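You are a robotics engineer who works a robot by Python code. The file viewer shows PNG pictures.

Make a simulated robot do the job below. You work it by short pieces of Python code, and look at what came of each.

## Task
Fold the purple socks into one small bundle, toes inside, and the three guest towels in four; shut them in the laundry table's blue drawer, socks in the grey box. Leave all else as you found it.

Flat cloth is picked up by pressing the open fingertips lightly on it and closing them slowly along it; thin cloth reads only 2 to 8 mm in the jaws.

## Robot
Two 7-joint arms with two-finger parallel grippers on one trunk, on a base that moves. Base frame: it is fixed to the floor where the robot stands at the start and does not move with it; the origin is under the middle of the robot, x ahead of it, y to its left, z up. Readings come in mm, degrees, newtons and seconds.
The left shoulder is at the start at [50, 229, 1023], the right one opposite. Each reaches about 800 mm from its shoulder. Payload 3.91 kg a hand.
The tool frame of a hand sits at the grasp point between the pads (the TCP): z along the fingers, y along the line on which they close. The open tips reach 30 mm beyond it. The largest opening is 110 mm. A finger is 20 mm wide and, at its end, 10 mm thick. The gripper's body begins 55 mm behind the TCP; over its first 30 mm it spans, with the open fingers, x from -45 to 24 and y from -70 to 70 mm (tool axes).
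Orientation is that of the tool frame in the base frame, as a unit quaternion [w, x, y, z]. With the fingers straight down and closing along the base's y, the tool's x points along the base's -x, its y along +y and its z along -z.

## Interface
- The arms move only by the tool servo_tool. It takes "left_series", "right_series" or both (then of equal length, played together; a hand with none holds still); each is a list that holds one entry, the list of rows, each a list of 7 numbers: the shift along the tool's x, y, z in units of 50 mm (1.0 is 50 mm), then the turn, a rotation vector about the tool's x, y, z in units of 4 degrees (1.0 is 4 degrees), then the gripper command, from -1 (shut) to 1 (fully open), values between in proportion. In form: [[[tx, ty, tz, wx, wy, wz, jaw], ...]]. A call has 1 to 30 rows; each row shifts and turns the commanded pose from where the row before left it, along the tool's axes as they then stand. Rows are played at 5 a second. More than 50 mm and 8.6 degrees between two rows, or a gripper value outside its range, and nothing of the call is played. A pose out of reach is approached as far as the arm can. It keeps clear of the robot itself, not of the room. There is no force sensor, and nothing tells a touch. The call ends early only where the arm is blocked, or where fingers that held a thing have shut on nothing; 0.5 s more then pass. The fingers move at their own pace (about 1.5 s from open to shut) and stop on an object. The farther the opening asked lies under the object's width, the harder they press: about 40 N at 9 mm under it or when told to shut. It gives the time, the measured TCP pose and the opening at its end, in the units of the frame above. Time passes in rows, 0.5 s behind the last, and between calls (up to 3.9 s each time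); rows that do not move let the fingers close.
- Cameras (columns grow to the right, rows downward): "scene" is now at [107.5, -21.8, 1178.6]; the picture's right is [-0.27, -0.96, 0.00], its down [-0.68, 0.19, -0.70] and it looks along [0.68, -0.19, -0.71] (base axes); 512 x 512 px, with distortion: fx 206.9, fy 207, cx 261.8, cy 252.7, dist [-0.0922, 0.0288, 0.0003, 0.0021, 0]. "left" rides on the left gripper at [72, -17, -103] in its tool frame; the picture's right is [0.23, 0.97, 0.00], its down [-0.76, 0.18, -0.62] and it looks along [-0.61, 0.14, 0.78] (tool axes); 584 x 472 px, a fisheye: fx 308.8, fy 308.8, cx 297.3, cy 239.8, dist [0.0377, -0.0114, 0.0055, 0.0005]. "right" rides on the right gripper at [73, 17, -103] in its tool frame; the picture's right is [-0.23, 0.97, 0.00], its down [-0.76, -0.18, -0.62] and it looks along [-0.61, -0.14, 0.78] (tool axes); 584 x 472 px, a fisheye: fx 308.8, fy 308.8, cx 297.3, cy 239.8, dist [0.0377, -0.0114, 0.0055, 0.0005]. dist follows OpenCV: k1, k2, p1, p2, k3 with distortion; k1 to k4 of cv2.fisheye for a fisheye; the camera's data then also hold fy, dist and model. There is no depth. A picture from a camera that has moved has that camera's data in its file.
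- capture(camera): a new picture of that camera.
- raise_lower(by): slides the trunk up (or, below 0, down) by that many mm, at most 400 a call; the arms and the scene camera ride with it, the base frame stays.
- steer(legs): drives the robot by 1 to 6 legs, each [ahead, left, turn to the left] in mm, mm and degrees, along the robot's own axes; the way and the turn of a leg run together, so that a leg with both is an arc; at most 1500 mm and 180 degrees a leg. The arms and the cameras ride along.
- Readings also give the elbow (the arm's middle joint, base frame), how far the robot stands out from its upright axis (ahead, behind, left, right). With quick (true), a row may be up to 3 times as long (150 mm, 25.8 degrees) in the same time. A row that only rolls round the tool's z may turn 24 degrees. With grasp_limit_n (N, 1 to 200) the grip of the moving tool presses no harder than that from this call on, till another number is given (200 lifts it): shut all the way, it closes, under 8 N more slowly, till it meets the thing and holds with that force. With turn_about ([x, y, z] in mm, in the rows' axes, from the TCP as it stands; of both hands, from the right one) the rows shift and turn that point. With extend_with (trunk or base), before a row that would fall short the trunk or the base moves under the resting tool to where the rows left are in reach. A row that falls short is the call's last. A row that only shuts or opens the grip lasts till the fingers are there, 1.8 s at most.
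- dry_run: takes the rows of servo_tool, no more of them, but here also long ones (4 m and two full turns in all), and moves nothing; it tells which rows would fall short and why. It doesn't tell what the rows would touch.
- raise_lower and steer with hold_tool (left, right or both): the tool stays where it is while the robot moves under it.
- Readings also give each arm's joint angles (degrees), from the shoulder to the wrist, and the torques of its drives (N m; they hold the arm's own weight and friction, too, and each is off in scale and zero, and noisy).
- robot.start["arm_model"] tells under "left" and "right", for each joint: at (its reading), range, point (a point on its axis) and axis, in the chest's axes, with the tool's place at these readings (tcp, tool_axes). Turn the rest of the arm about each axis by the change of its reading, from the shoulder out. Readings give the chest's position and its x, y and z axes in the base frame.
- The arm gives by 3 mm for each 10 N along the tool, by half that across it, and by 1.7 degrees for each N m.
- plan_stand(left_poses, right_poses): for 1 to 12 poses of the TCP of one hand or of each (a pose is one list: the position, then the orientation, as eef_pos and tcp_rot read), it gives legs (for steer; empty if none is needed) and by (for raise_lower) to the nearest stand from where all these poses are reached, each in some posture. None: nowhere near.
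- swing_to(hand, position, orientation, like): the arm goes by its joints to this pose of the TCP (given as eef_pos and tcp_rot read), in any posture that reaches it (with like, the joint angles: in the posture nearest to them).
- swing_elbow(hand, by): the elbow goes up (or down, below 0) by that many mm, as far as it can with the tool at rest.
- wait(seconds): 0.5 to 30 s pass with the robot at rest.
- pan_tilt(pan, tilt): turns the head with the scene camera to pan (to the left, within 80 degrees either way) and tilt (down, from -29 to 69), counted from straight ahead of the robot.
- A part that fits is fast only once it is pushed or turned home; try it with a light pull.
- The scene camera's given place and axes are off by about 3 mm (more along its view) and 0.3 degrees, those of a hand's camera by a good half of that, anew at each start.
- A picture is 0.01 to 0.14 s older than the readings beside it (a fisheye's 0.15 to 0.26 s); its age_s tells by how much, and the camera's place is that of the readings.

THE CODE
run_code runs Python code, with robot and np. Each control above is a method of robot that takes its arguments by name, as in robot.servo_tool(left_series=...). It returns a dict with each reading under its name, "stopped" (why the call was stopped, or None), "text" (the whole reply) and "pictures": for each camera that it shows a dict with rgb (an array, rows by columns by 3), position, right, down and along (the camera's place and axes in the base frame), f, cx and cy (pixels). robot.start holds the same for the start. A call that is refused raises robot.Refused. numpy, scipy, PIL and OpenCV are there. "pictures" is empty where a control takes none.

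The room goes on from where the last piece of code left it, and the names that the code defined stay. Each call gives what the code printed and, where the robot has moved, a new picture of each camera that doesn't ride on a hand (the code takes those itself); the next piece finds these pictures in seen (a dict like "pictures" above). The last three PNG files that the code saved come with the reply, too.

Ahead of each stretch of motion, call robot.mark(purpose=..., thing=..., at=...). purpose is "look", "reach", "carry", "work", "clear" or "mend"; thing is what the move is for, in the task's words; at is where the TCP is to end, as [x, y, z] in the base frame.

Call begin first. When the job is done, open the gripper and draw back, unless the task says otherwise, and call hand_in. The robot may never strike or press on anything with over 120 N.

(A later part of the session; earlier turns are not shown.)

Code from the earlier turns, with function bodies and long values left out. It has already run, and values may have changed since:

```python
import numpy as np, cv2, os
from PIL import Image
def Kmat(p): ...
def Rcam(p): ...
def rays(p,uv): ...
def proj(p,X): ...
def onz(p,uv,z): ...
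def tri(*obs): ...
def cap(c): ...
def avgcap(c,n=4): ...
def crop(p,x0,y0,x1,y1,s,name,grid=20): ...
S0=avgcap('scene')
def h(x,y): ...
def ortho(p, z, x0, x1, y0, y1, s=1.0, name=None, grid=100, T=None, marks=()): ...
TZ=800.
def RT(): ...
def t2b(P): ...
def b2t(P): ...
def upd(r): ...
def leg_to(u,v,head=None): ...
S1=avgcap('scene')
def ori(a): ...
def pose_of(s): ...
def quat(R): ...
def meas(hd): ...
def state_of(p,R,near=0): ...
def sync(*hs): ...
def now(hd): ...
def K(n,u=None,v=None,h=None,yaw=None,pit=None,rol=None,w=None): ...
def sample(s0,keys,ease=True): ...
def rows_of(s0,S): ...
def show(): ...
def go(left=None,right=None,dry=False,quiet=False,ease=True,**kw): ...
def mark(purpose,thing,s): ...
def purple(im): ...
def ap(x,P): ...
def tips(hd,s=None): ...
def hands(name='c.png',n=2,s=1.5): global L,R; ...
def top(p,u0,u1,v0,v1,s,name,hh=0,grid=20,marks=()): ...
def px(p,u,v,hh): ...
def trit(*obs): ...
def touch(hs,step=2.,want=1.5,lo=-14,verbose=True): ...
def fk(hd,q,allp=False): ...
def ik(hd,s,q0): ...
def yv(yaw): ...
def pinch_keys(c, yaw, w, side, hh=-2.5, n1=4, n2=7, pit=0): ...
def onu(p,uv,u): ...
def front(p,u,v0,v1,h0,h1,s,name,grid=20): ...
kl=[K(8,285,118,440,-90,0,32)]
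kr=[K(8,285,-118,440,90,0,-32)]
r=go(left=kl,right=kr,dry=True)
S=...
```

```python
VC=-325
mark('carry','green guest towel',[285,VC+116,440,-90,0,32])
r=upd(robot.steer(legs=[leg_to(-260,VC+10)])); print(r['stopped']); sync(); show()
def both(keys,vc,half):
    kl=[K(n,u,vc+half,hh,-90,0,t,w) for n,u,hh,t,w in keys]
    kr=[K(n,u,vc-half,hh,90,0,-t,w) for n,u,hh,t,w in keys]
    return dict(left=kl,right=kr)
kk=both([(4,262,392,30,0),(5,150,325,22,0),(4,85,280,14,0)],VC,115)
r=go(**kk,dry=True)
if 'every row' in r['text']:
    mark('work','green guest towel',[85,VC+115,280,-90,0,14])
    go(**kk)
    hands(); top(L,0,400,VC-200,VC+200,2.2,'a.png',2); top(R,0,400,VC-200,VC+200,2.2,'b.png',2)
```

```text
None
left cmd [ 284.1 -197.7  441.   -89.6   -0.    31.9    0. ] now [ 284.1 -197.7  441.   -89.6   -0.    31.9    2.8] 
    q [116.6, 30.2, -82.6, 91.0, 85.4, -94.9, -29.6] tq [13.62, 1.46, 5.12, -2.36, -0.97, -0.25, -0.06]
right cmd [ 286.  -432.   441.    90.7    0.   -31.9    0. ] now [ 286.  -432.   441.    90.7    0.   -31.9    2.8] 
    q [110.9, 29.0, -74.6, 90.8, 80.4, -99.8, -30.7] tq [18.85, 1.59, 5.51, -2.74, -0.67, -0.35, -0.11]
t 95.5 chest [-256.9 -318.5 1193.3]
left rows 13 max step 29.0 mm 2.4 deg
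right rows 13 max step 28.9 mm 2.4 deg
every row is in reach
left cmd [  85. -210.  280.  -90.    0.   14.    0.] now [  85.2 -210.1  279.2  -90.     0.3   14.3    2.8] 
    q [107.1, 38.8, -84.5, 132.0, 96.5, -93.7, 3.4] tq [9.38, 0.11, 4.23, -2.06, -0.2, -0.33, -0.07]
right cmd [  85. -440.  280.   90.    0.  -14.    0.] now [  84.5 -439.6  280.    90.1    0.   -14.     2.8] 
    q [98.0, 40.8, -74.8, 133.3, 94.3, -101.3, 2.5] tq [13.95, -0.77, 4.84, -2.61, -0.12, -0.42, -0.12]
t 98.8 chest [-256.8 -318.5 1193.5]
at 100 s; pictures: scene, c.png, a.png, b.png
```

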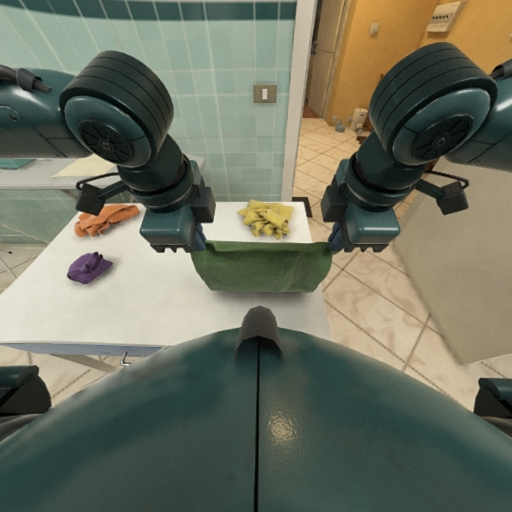

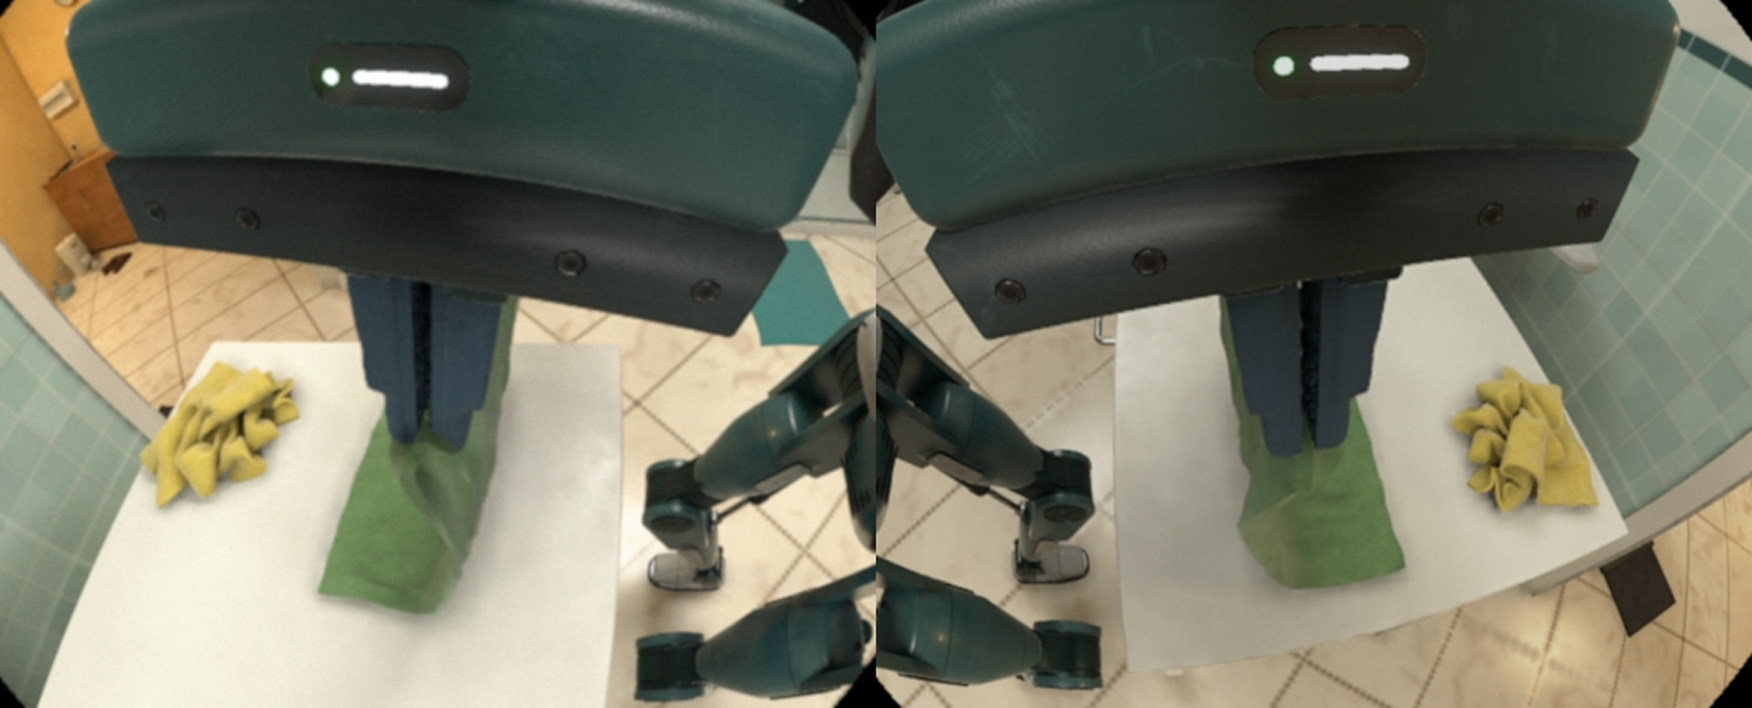

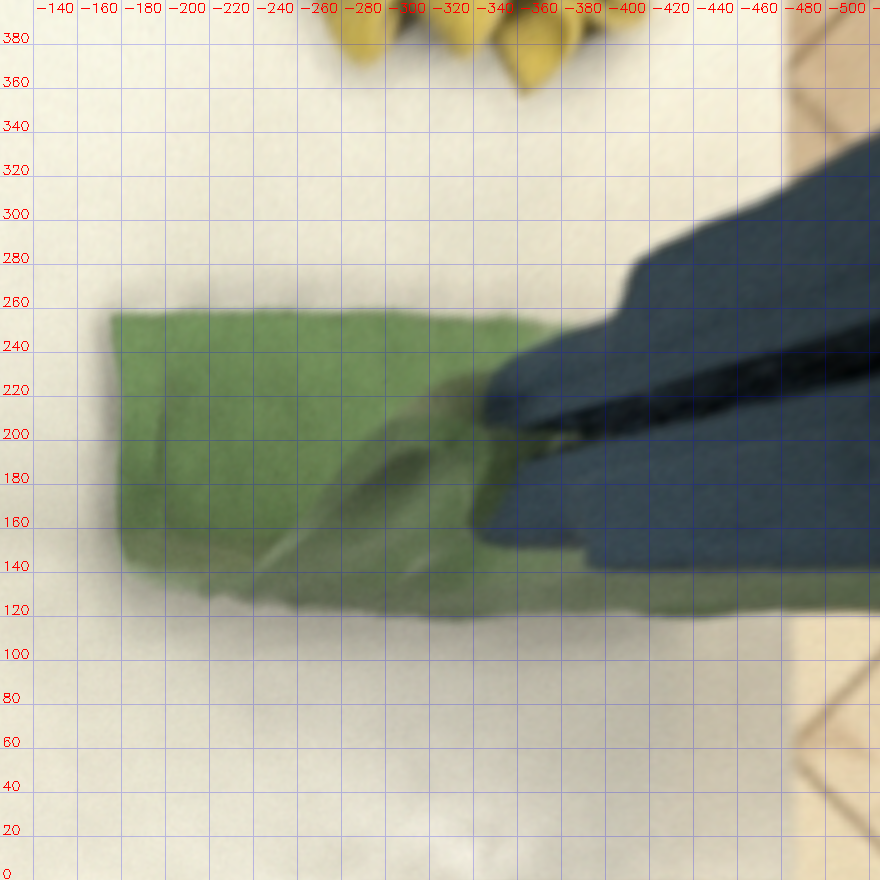

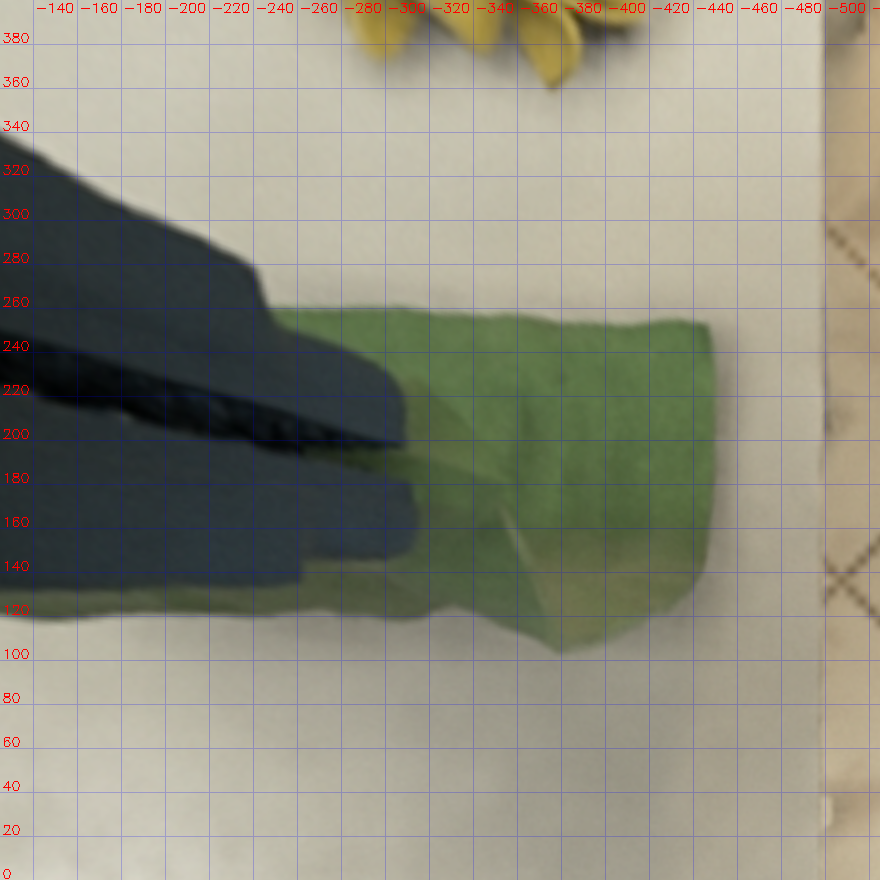

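```python
kk=both([(5,42,200,6,0),(5,135,125,-8,0),(5,215,38,-24,0)],VC+8,115)
r=go(**kk,dry=True)
if 'every row' in r['text']:
    mark('work','green guest towel',[230,VC+123,10,-90,0,-25])
    go(**kk)
    hands(); top(L,20,320,-300,-100,3.5,'a.png',2,marks=[b2t(x) for t in tips('left') for x in t]); top(R,20,320,-530,-330,3.5,'b.png',2,marks=[b2t(x) for t in tips('right') for x in t])
```

```text
left rows 15 max step 30.1 mm 3.8 deg
right rows 15 max step 30.1 mm 3.8 deg
every row is in reach
left cmd [ 215. -202.   38.  -90.    0.  -24.    0.] now [ 215.5 -202.3   37.8  -90.1   -0.1  -24.     2.8] 
    q [76.9, 17.3, -97.2, 60.4, 100.8, -91.9, -47.6] tq [15.71, 0.48, 4.73, 0.24, 0.3, -0.49, -0.13]
right cmd [ 215. -432.   38.   90.    0.   24.    0.] now [ 214.7 -431.8   38.    89.8    0.1   24.1    2.8] 
    q [73.5, 18.3, -90.4, 61.4, 95.6, -94.9, -46.3] tq [21.37, 0.1, 4.89, 0.94, 0.08, -0.49, -0.1]
t 103.7 chest [-256.9 -318.3 1192.7]
at 104 s; pictures: scene, c.png, a.png, b.png
```

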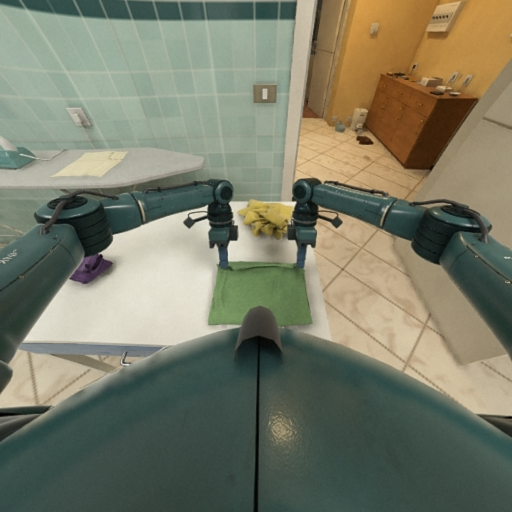

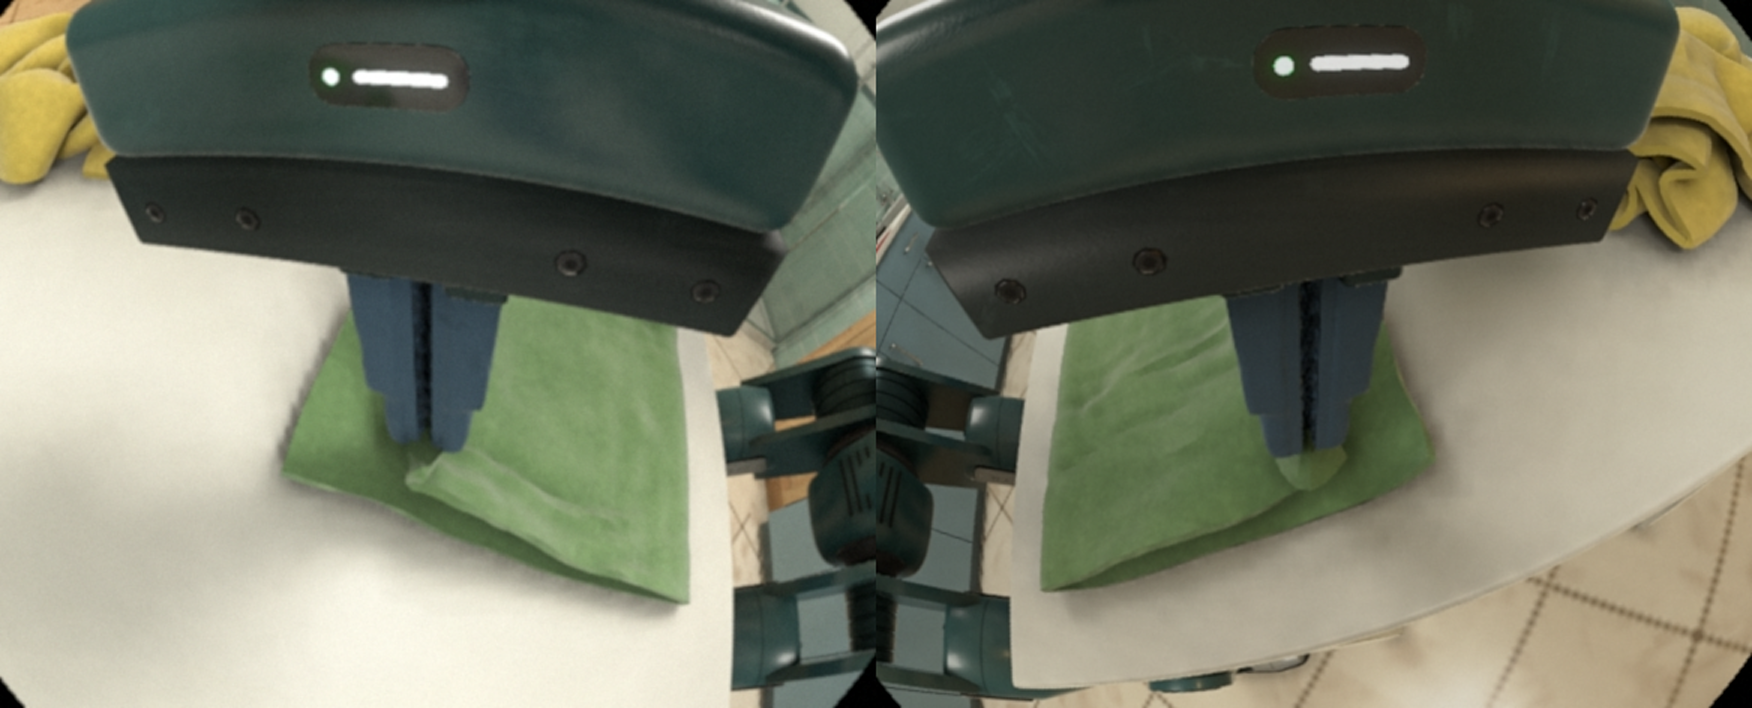

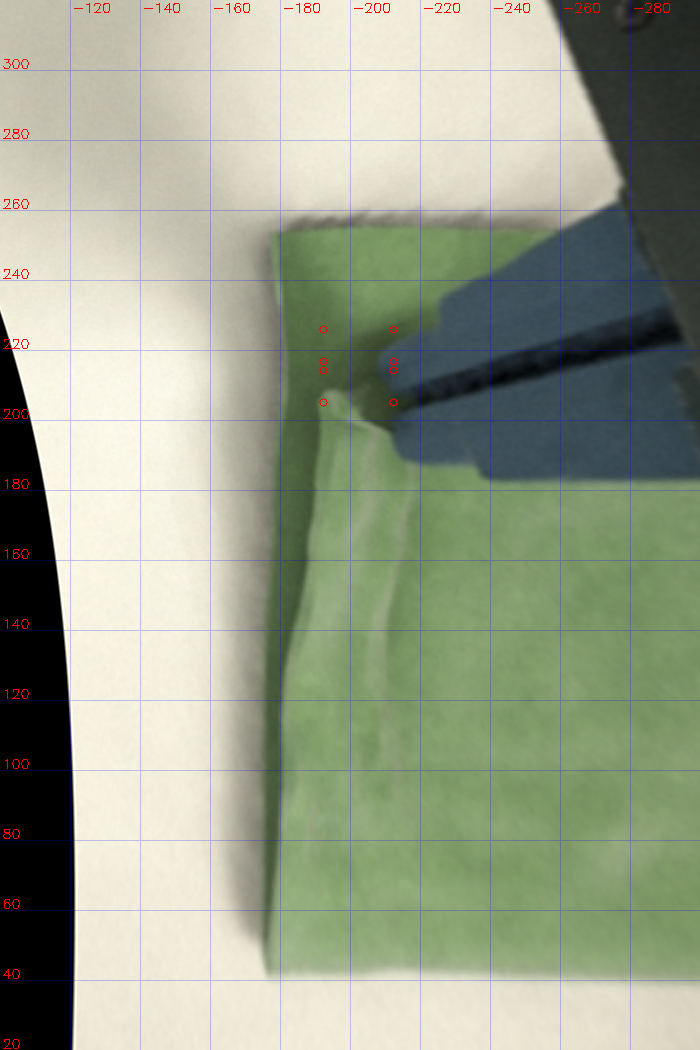

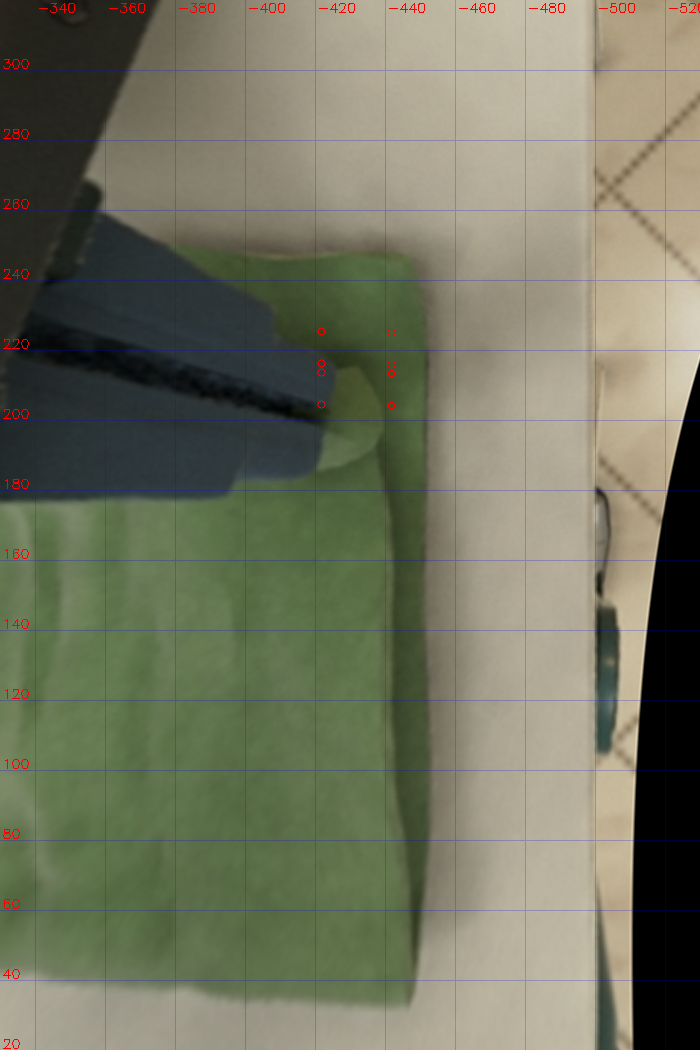

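```python
kl=[K(3,227,-202,10,-90,0,-22),K(4,241,-202,11,-90,0,-10,w=32)]
kr=[K(3,222,-432,10,90,0,22),K(4,236,-432,11,90,0,10,w=32)]
go(left=kl,right=kr)
hands(); S=avgcap('scene',2); top(S,0,320,-520,-120,2.5,'a.png',4)
```

```text
left cmd [ 241. -202.   11.  -90.    0.  -10.   32.] now [ 241.6 -202.5   11.5  -90.1   -0.   -10.    32.2] 
    q [77.1, 20.4, -100.3, 68.3, 91.6, -78.5, -42.4] tq [15.78, 0.71, 4.93, 0.31, 0.12, -0.2, -0.1]
right cmd [ 236. -432.   11.   90.    0.   10.   32.] now [ 235.9 -432.3   11.6   90.    -0.2   10.1   31.9] 
    q [72.2, 22.1, -92.0, 70.6, 84.8, -83.0, -40.8] tq [20.6, -0.6, 5.71, 0.9, 0.1, -0.35, -0.14]
t 105.5 chest [-256.8 -318.4 1193.5]
at 105 s; pictures: scene, c.png, a.png
```

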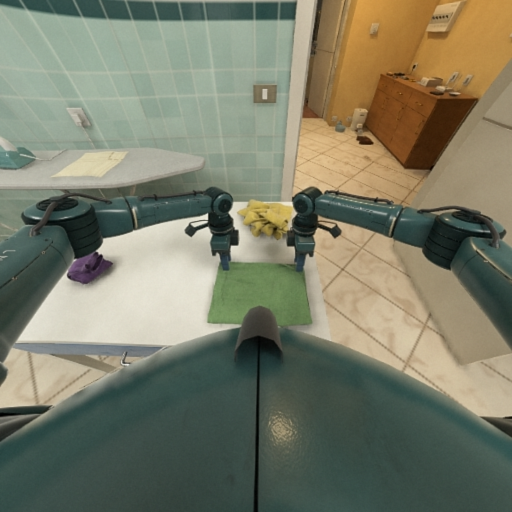

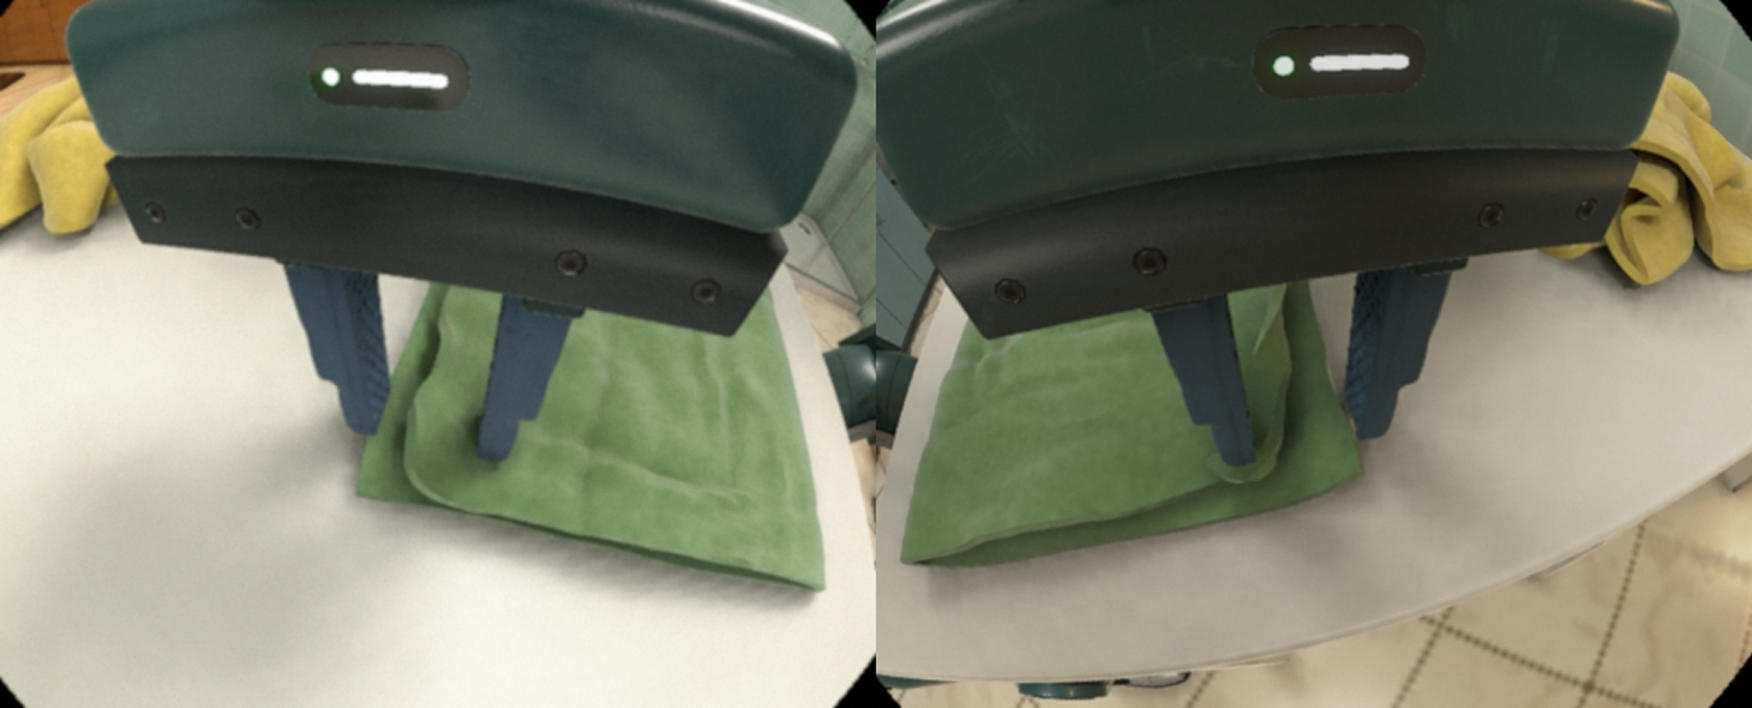

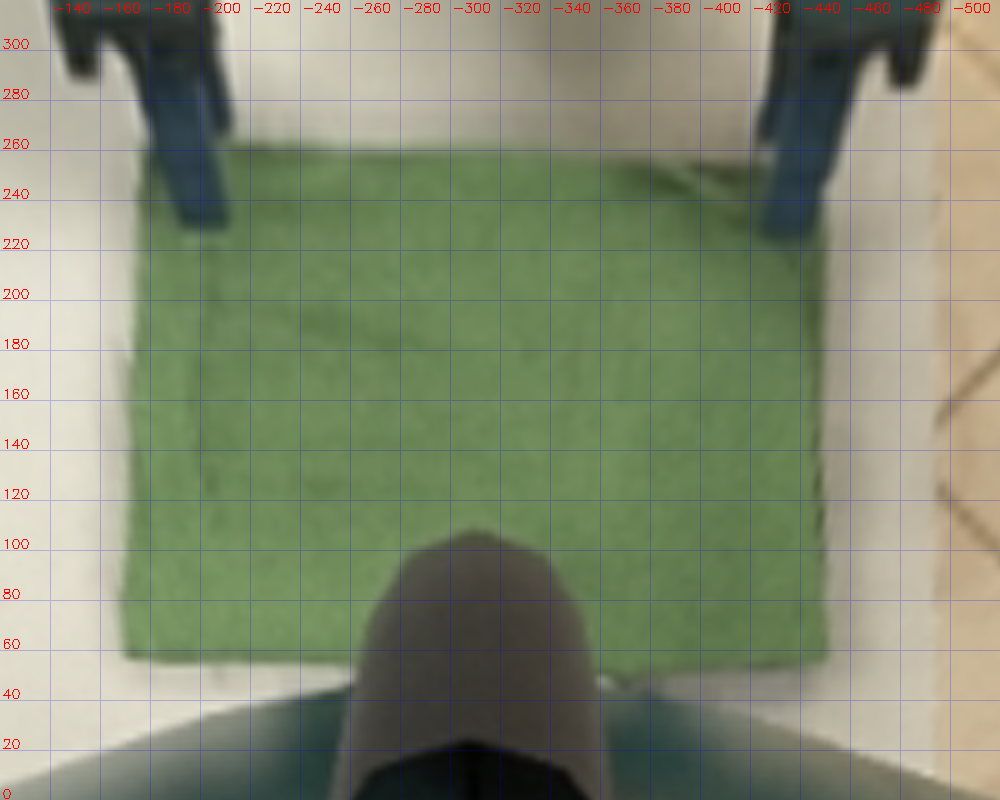

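```python
kl=[K(2,247,-202,7,-90,0,0),K(4,275,-202,7),K(3,280,-195,50)]
kr=[K(2,244,-434,7,90,0,0),K(4,275,-436,7),K(3,275,-436,50)]
mark('work','green guest towel',[275,-436,7,90])
go(left=kl,right=kr)
hands(); S=avgcap('scene',2); top(L,20,320,-300,-100,3.5,'a.png',4); top(R,20,320,-530,-330,3.5,'b.png',4)
```

```text
left cmd [ 280. -195.   50.  -90.    0.    0.   32.] now [ 280.9 -195.1   49.8  -90.2   -0.2   -0.    32.2] 
    q [82.0, 23.0, -100.3, 72.7, 86.7, -75.1, -39.7] tq [16.06, 0.76, 5.48, 0.39, 0.03, -0.1, -0.11]
right cmd [ 275. -436.   50.   90.    0.    0.   32.] now [ 274.5 -436.    50.1   90.     0.1   -0.1   31.9] 
    q [76.8, 24.5, -91.8, 75.2, 80.0, -79.9, -38.0] tq [21.81, 0.23, 5.99, 0.64, -0.02, -0.2, -0.1]
t 107.6 chest [-256.8 -318.3 1193.2]
at 108 s; pictures: scene, c.png, a.png, b.png
```

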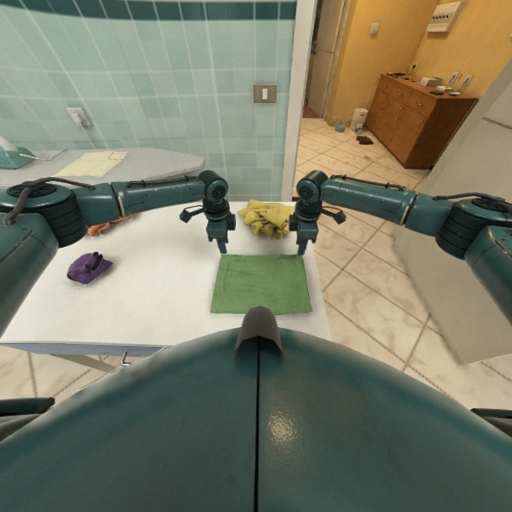

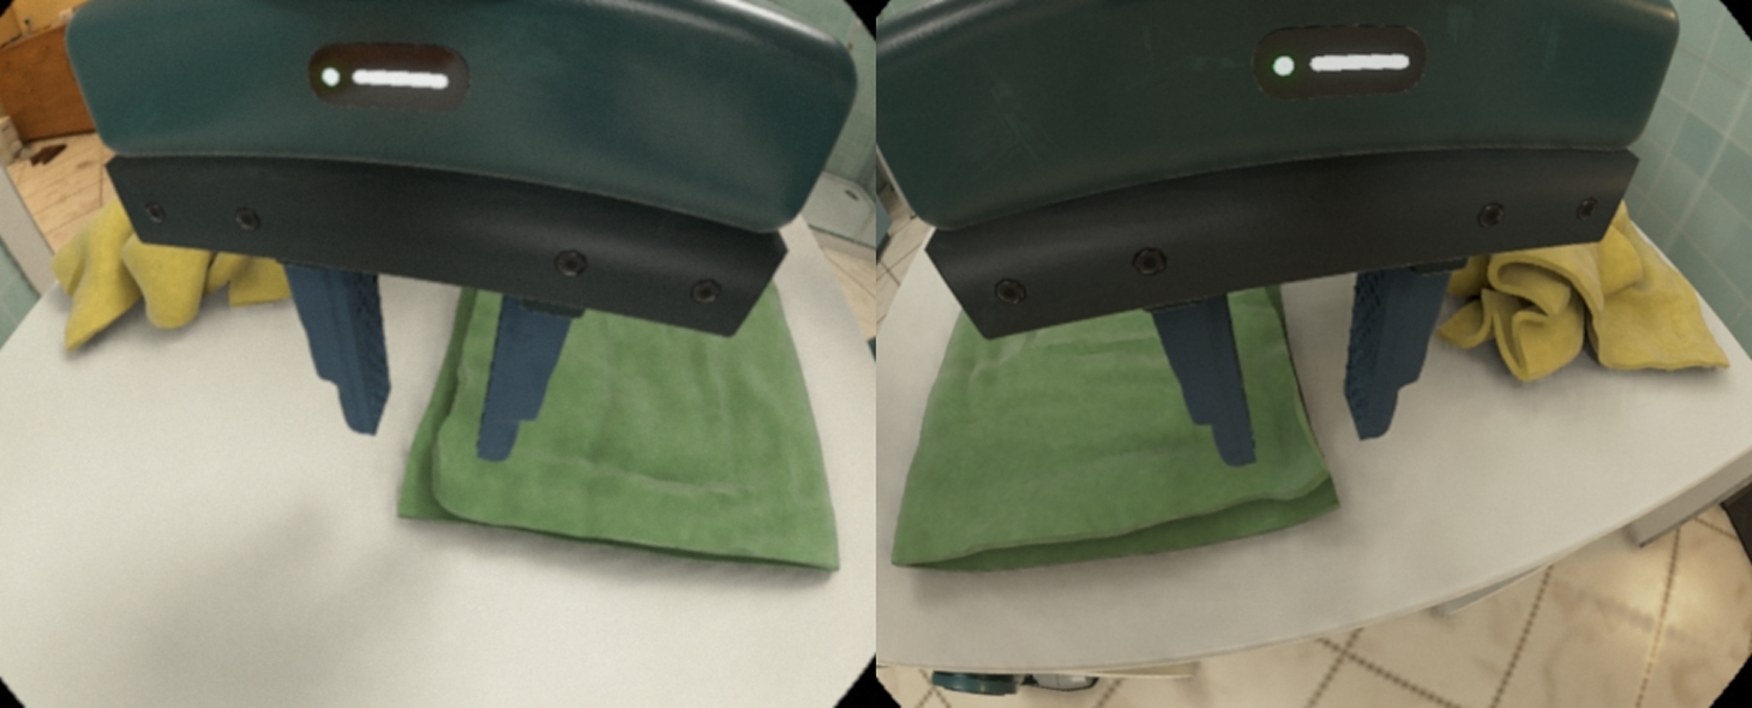

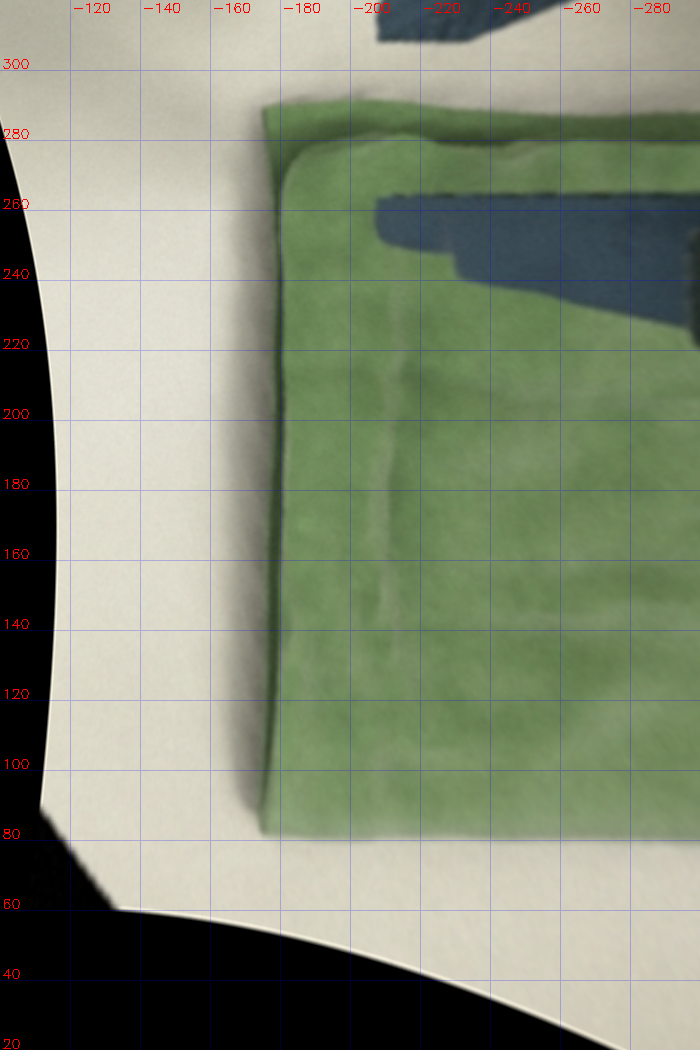

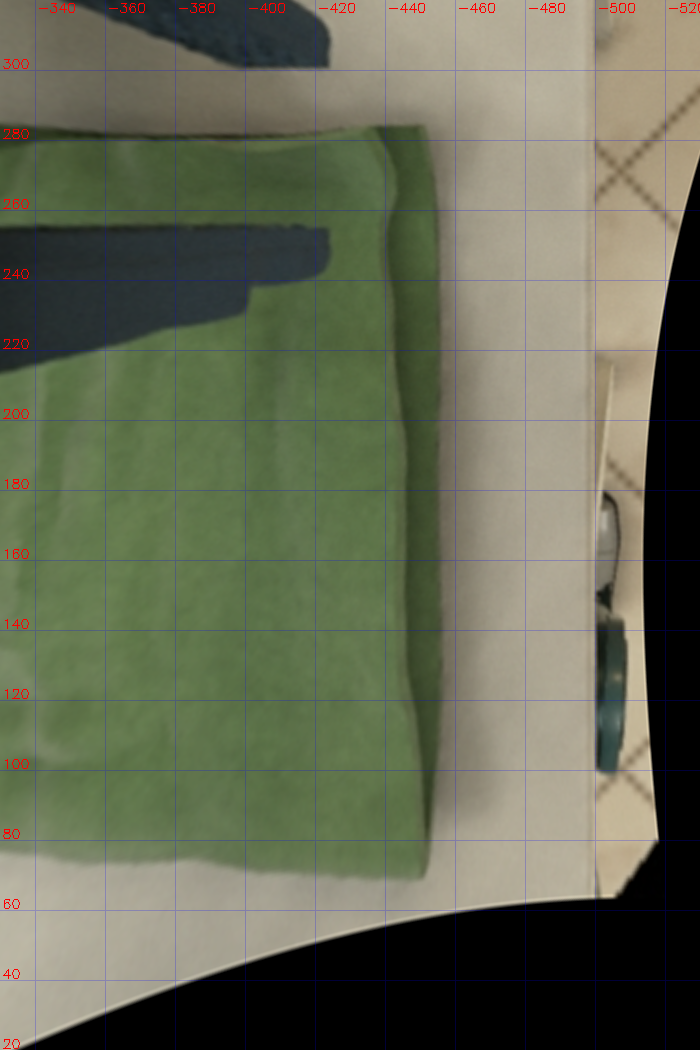

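```python
kl=[K(8,266,-182,55,-30,0,0,w=44),K(5,262,-182,32,0,0,-3)]
kr=[K(8,130,-255,85,30,0,0,w=44),K(5,100,-182,32,0,0,-3)]
kl2=[K(3,262,-203,0,0,0,0),K(5,262,-262,88,0,4,0),K(4,262,-350,100,0,10,4),K(5,260,-422,20,0,14,12)]
kr2=[K(3,100,-203,0,0,0,0),K(5,98,-262,88,0,4,0),K(4,96,-350,100,0,10,4),K(5,94,-422,20,0,14,12)]
try: r=go(left=kl+kl2,right=kr+kr2,dry=True)
except AssertionError as e: print(e)
```

```text
left rows 30 max step 28.0 mm 8.8 deg
('left', np.float64(27.95079889969235), np.float64(8.766220868644076))
at 108 s; pictures: none, as the robot has not moved
```

```python
kl=[K(9,266,-182,55,-30,0,0,w=44),K(5,262,-182,32,0,0,-3)]
kr=[K(9,130,-255,85,30,0,0,w=44),K(5,100,-182,32,0,0,-3)]
r=go(left=kl+kl2,right=kr+kr2,dry=True)
```

```text
left rows 31 max step 28.0 mm 8.0 deg
right rows 31 max step 31.3 mm 8.0 deg
every row is in reach
at 108 s; pictures: scene
```

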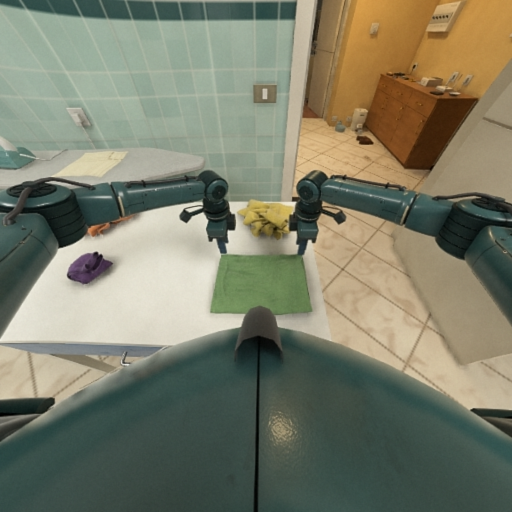

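```python
mark('reach','green guest towel',[100,-182,0,0])
go(left=kl,right=kr)
hands(); top(L,180,330,-280,-100,4,'a.png',4,marks=[b2t(x) for t in tips('left') for x in t]); top(R,30,180,-280,-100,4,'b.png',4,marks=[b2t(x) for t in tips('right') for x in t])
```

```text
left cmd [ 262. -182.   32.    0.    0.   -3.   44.] now [ 262.7 -181.3   31.6    0.3   -0.1   -3.1   44.6] 
    q [78.4, 28.6, -98.3, 78.4, 84.6, -72.2, 51.0] tq [15.49, 0.43, 5.76, 1.17, 0.03, 0.07, -0.12]
right cmd [ 100. -182.   32.    0.    0.   -3.   44.] now [  99.7 -181.7   31.5   -0.1    0.    -3.2   44.6] 
    q [68.1, -11.0, -93.3, 75.7, 68.8, -89.0, 88.5] tq [16.74, -4.27, 5.51, 1.87, 0.02, -0.31, -0.14]
t 111.0 chest [-256.9 -318.6 1193.3]
at 111 s; pictures: scene, c.png, a.png, b.png
```

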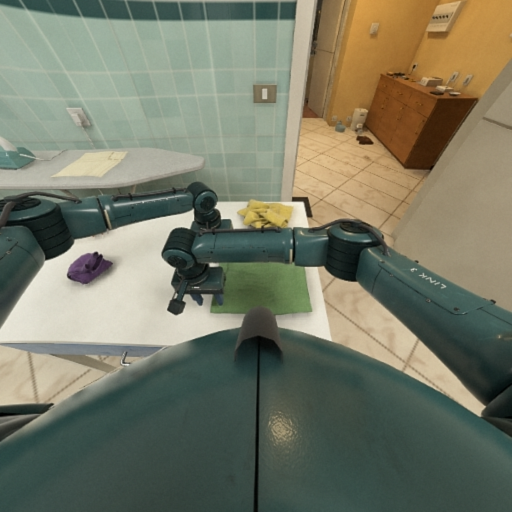

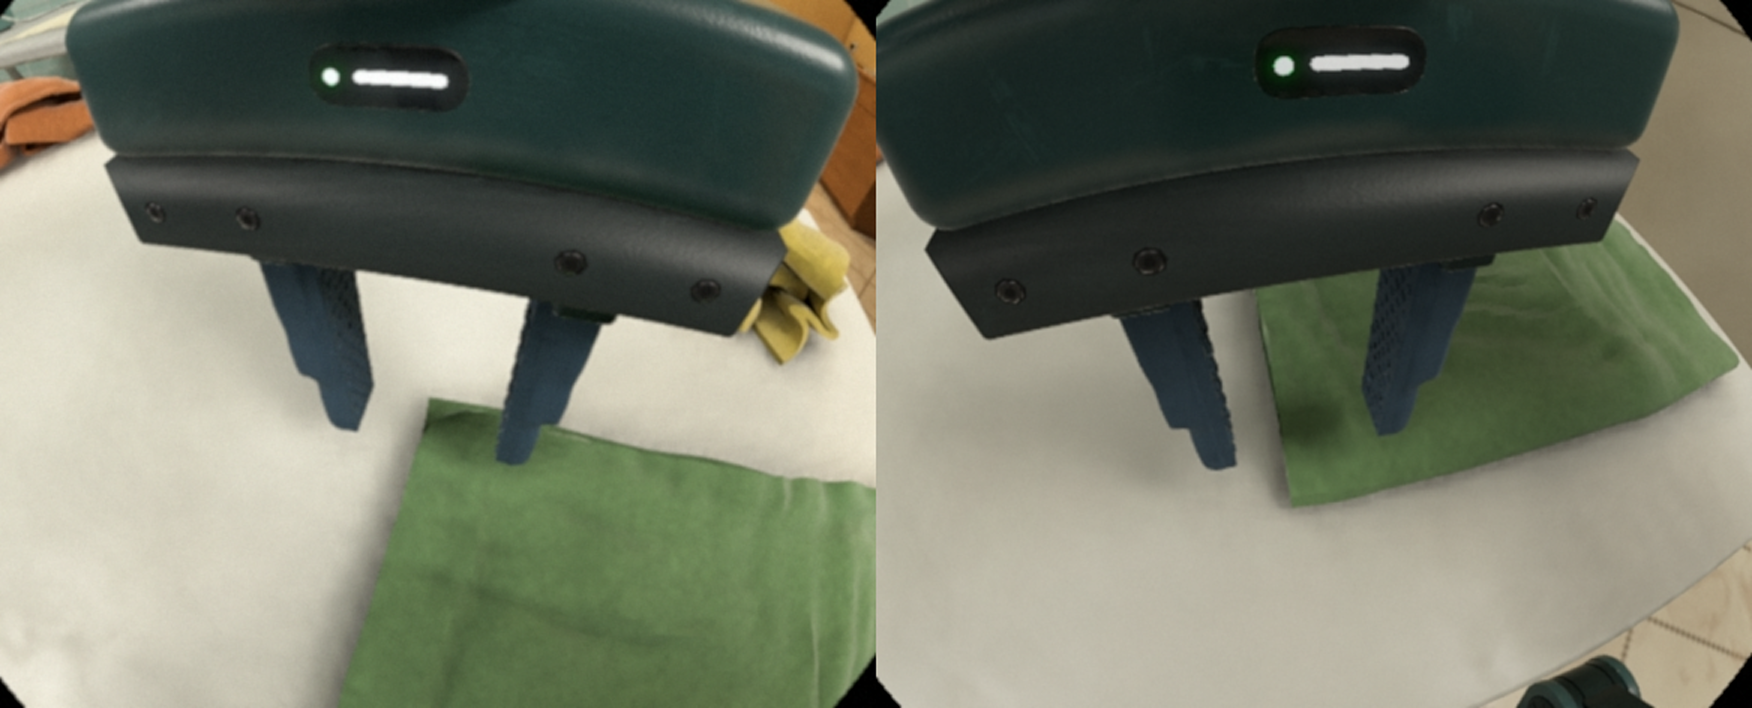

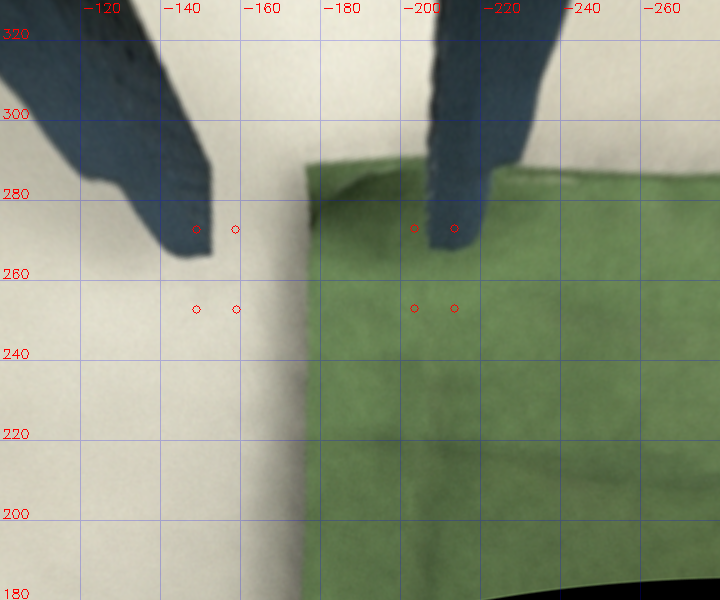

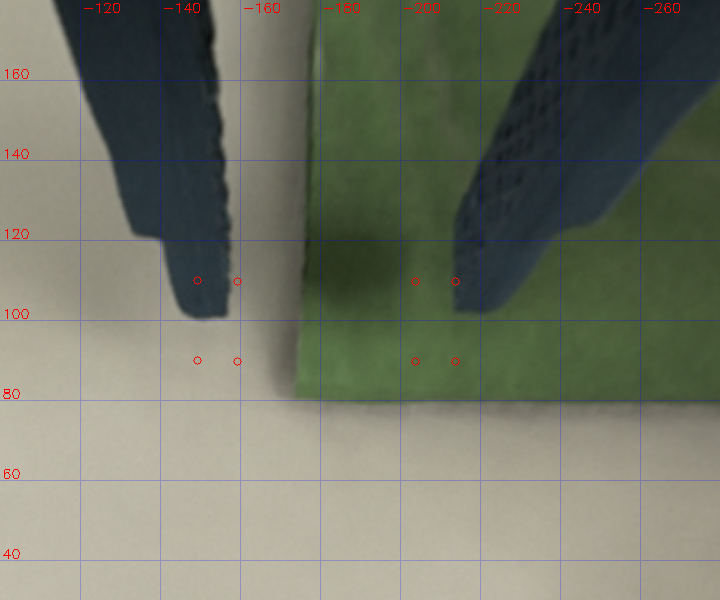

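```python
def pk(c,yaw,w,side,hh=-2,n1=4,n2=7,pit=0,r0=3):
    e=np.array(c)+side*yv(yaw)*(w/2-2)
    return [K(n1,c[0],c[1],hh,yaw,pit,side*r0,w),K(n2,e[0],e[1],hh,rol=side*r0*.5,w=0),K(2)]
mark('work','green guest towel',[100,-202,0,0])
go(left=pk((262,-183),0,44,-1),right=pk((100,-182),0,44,-1),ease=False)
hands()
```

```text
left cmd [ 262.  -203.    -2.     0.     0.    -1.5    0. ] now [ 263.4 -201.5    3.7    0.3    0.4   -1.7    4. ] 
    q [76.0, 23.5, -100.0, 73.7, 82.4, -70.1, 52.5] tq [9.63, -0.89, 2.76, 0.94, 0.24, 0.72, -0.07]
right cmd [ 100.  -202.    -2.     0.     0.    -1.5    0. ] now [  99.9 -199.7    2.2    0.3    0.3   -1.5    7.8] 
    q [65.0, -6.6, -94.9, 78.4, 65.6, -85.0, 87.6] tq [12.24, -1.34, 2.48, 1.38, 0.2, -0.66, -0.11]
t 113.6 chest [-257.9 -318.  1194.3]
at 114 s; pictures: scene, c.png
```

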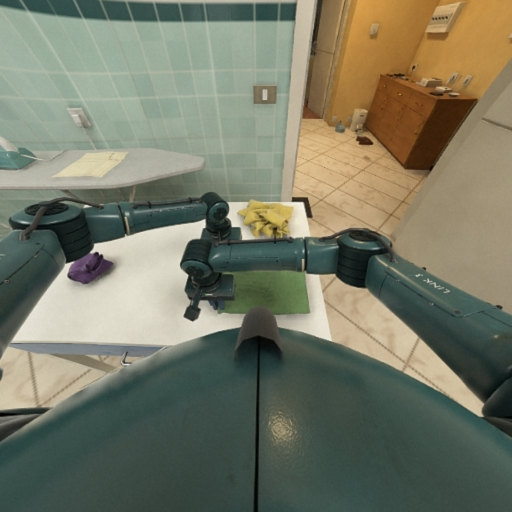

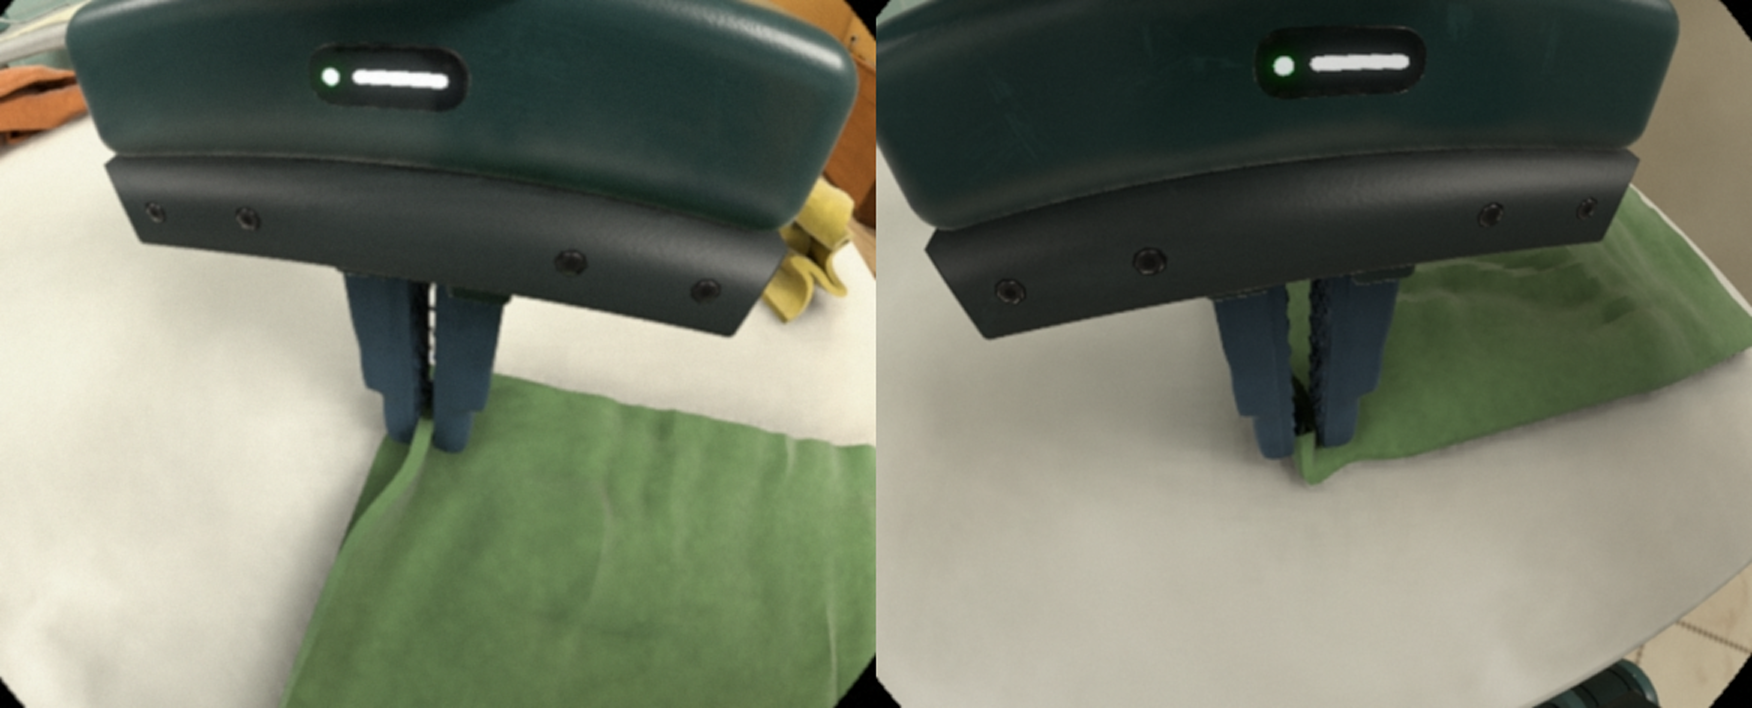

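```python
def zoom(name='a.png',n=4,s=5):
    global L,R
    L=avgcap('left',n);R=avgcap('right',n)
    a=L['rgb'][::-1,::-1][200:400,195:375]; b=R['rgb'][::-1,::-1][200:400,195:375]
    im=np.hstack([a,b]).astype(float); im=(255*(im/255)**.75).astype(np.uint8)
    Image.fromarray(cv2.resize(im,None,fx=s,fy=s,interpolation=cv2.INTER_CUBIC)).save(name)
zoom()
```

```text
at 114 s; pictures: a.png
```

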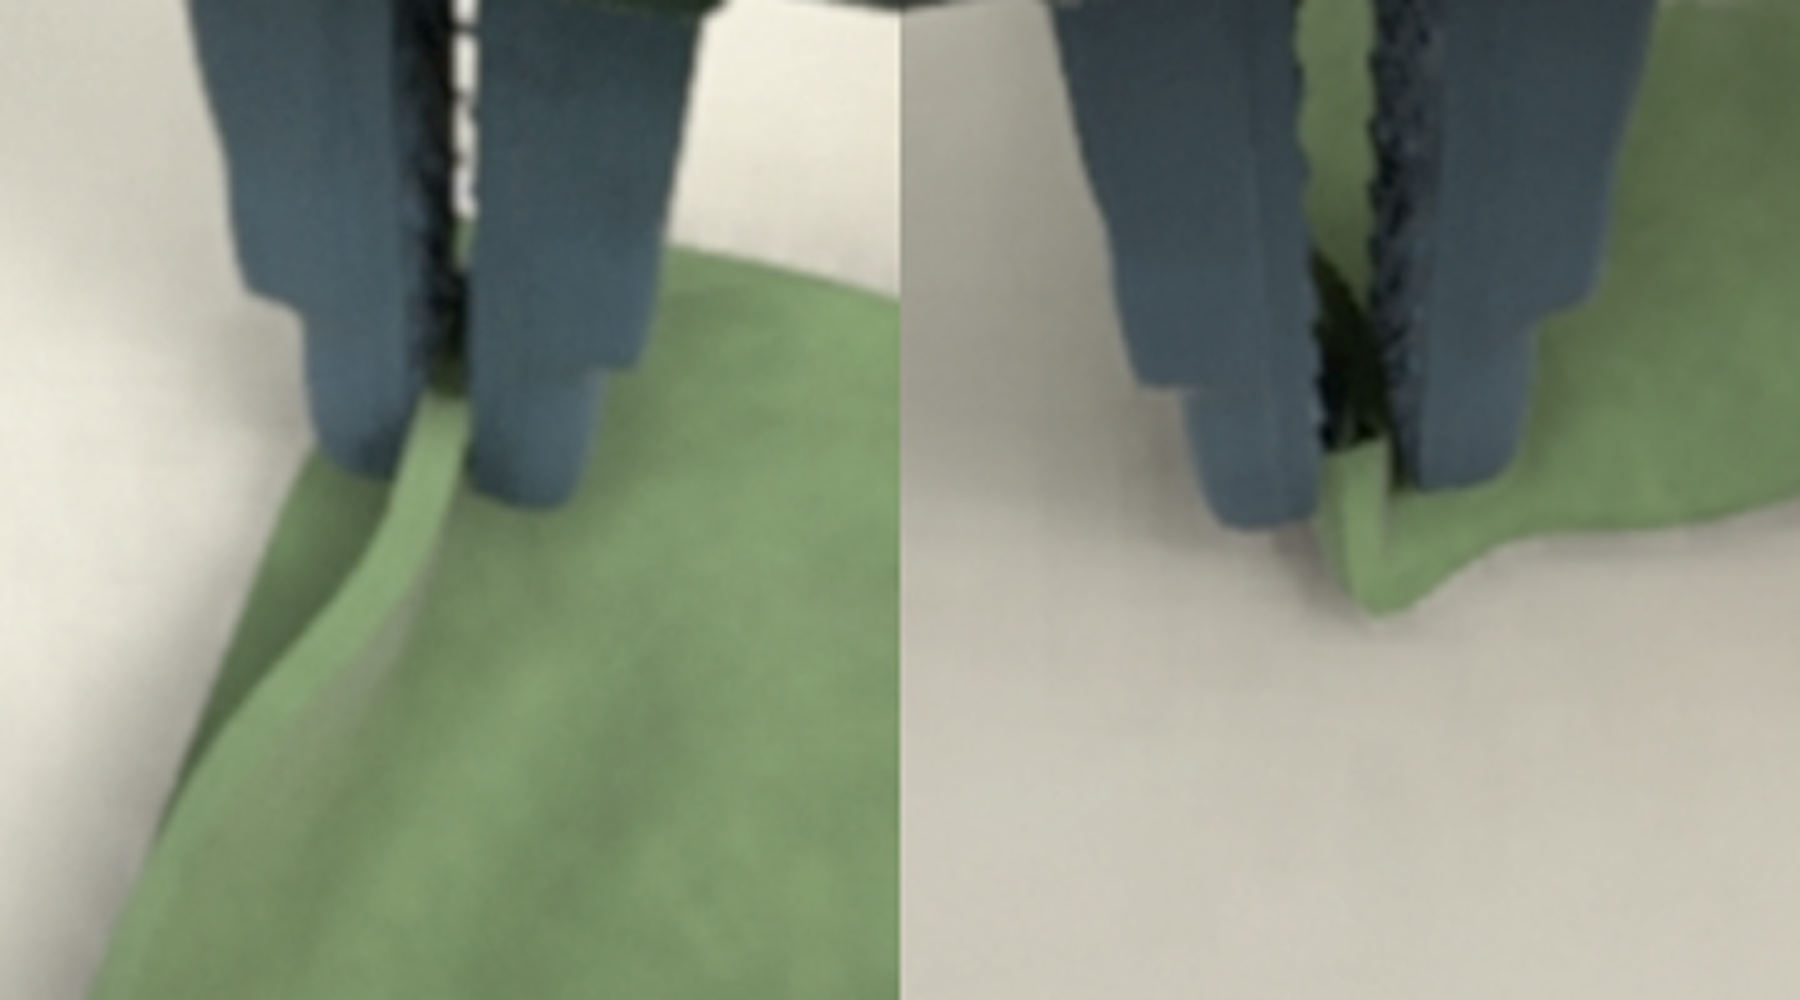

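```python
go(left=[K(3,262,-208,22,0,0,0)],right=[K(3,100,-207,22,0,0,0)])
zoom()
```

```text
left cmd [ 262. -208.   22.    0.    0.   -0.    0.] now [ 262.6 -207.9   22.4   -0.1    0.    -0.2    3.4] 
    q [77.9, 22.7, -99.5, 75.0, 82.7, -73.5, 54.0] tq [15.18, 1.07, 5.41, 0.43, 0.01, 0.04, -0.11]
right cmd [ 100. -207.   22.    0.    0.   -0.    0.] now [ 100.4 -207.3   22.5   -0.2    0.1    0.     3.4] 
    q [66.3, -3.7, -92.8, 83.6, 66.5, -86.4, 89.1] tq [16.3, -3.14, 6.05, 2.86, -0.08, -0.01, -0.11]
t 115.0 chest [-256.7 -318.3 1194.4]
at 115 s; pictures: scene, a.png
```

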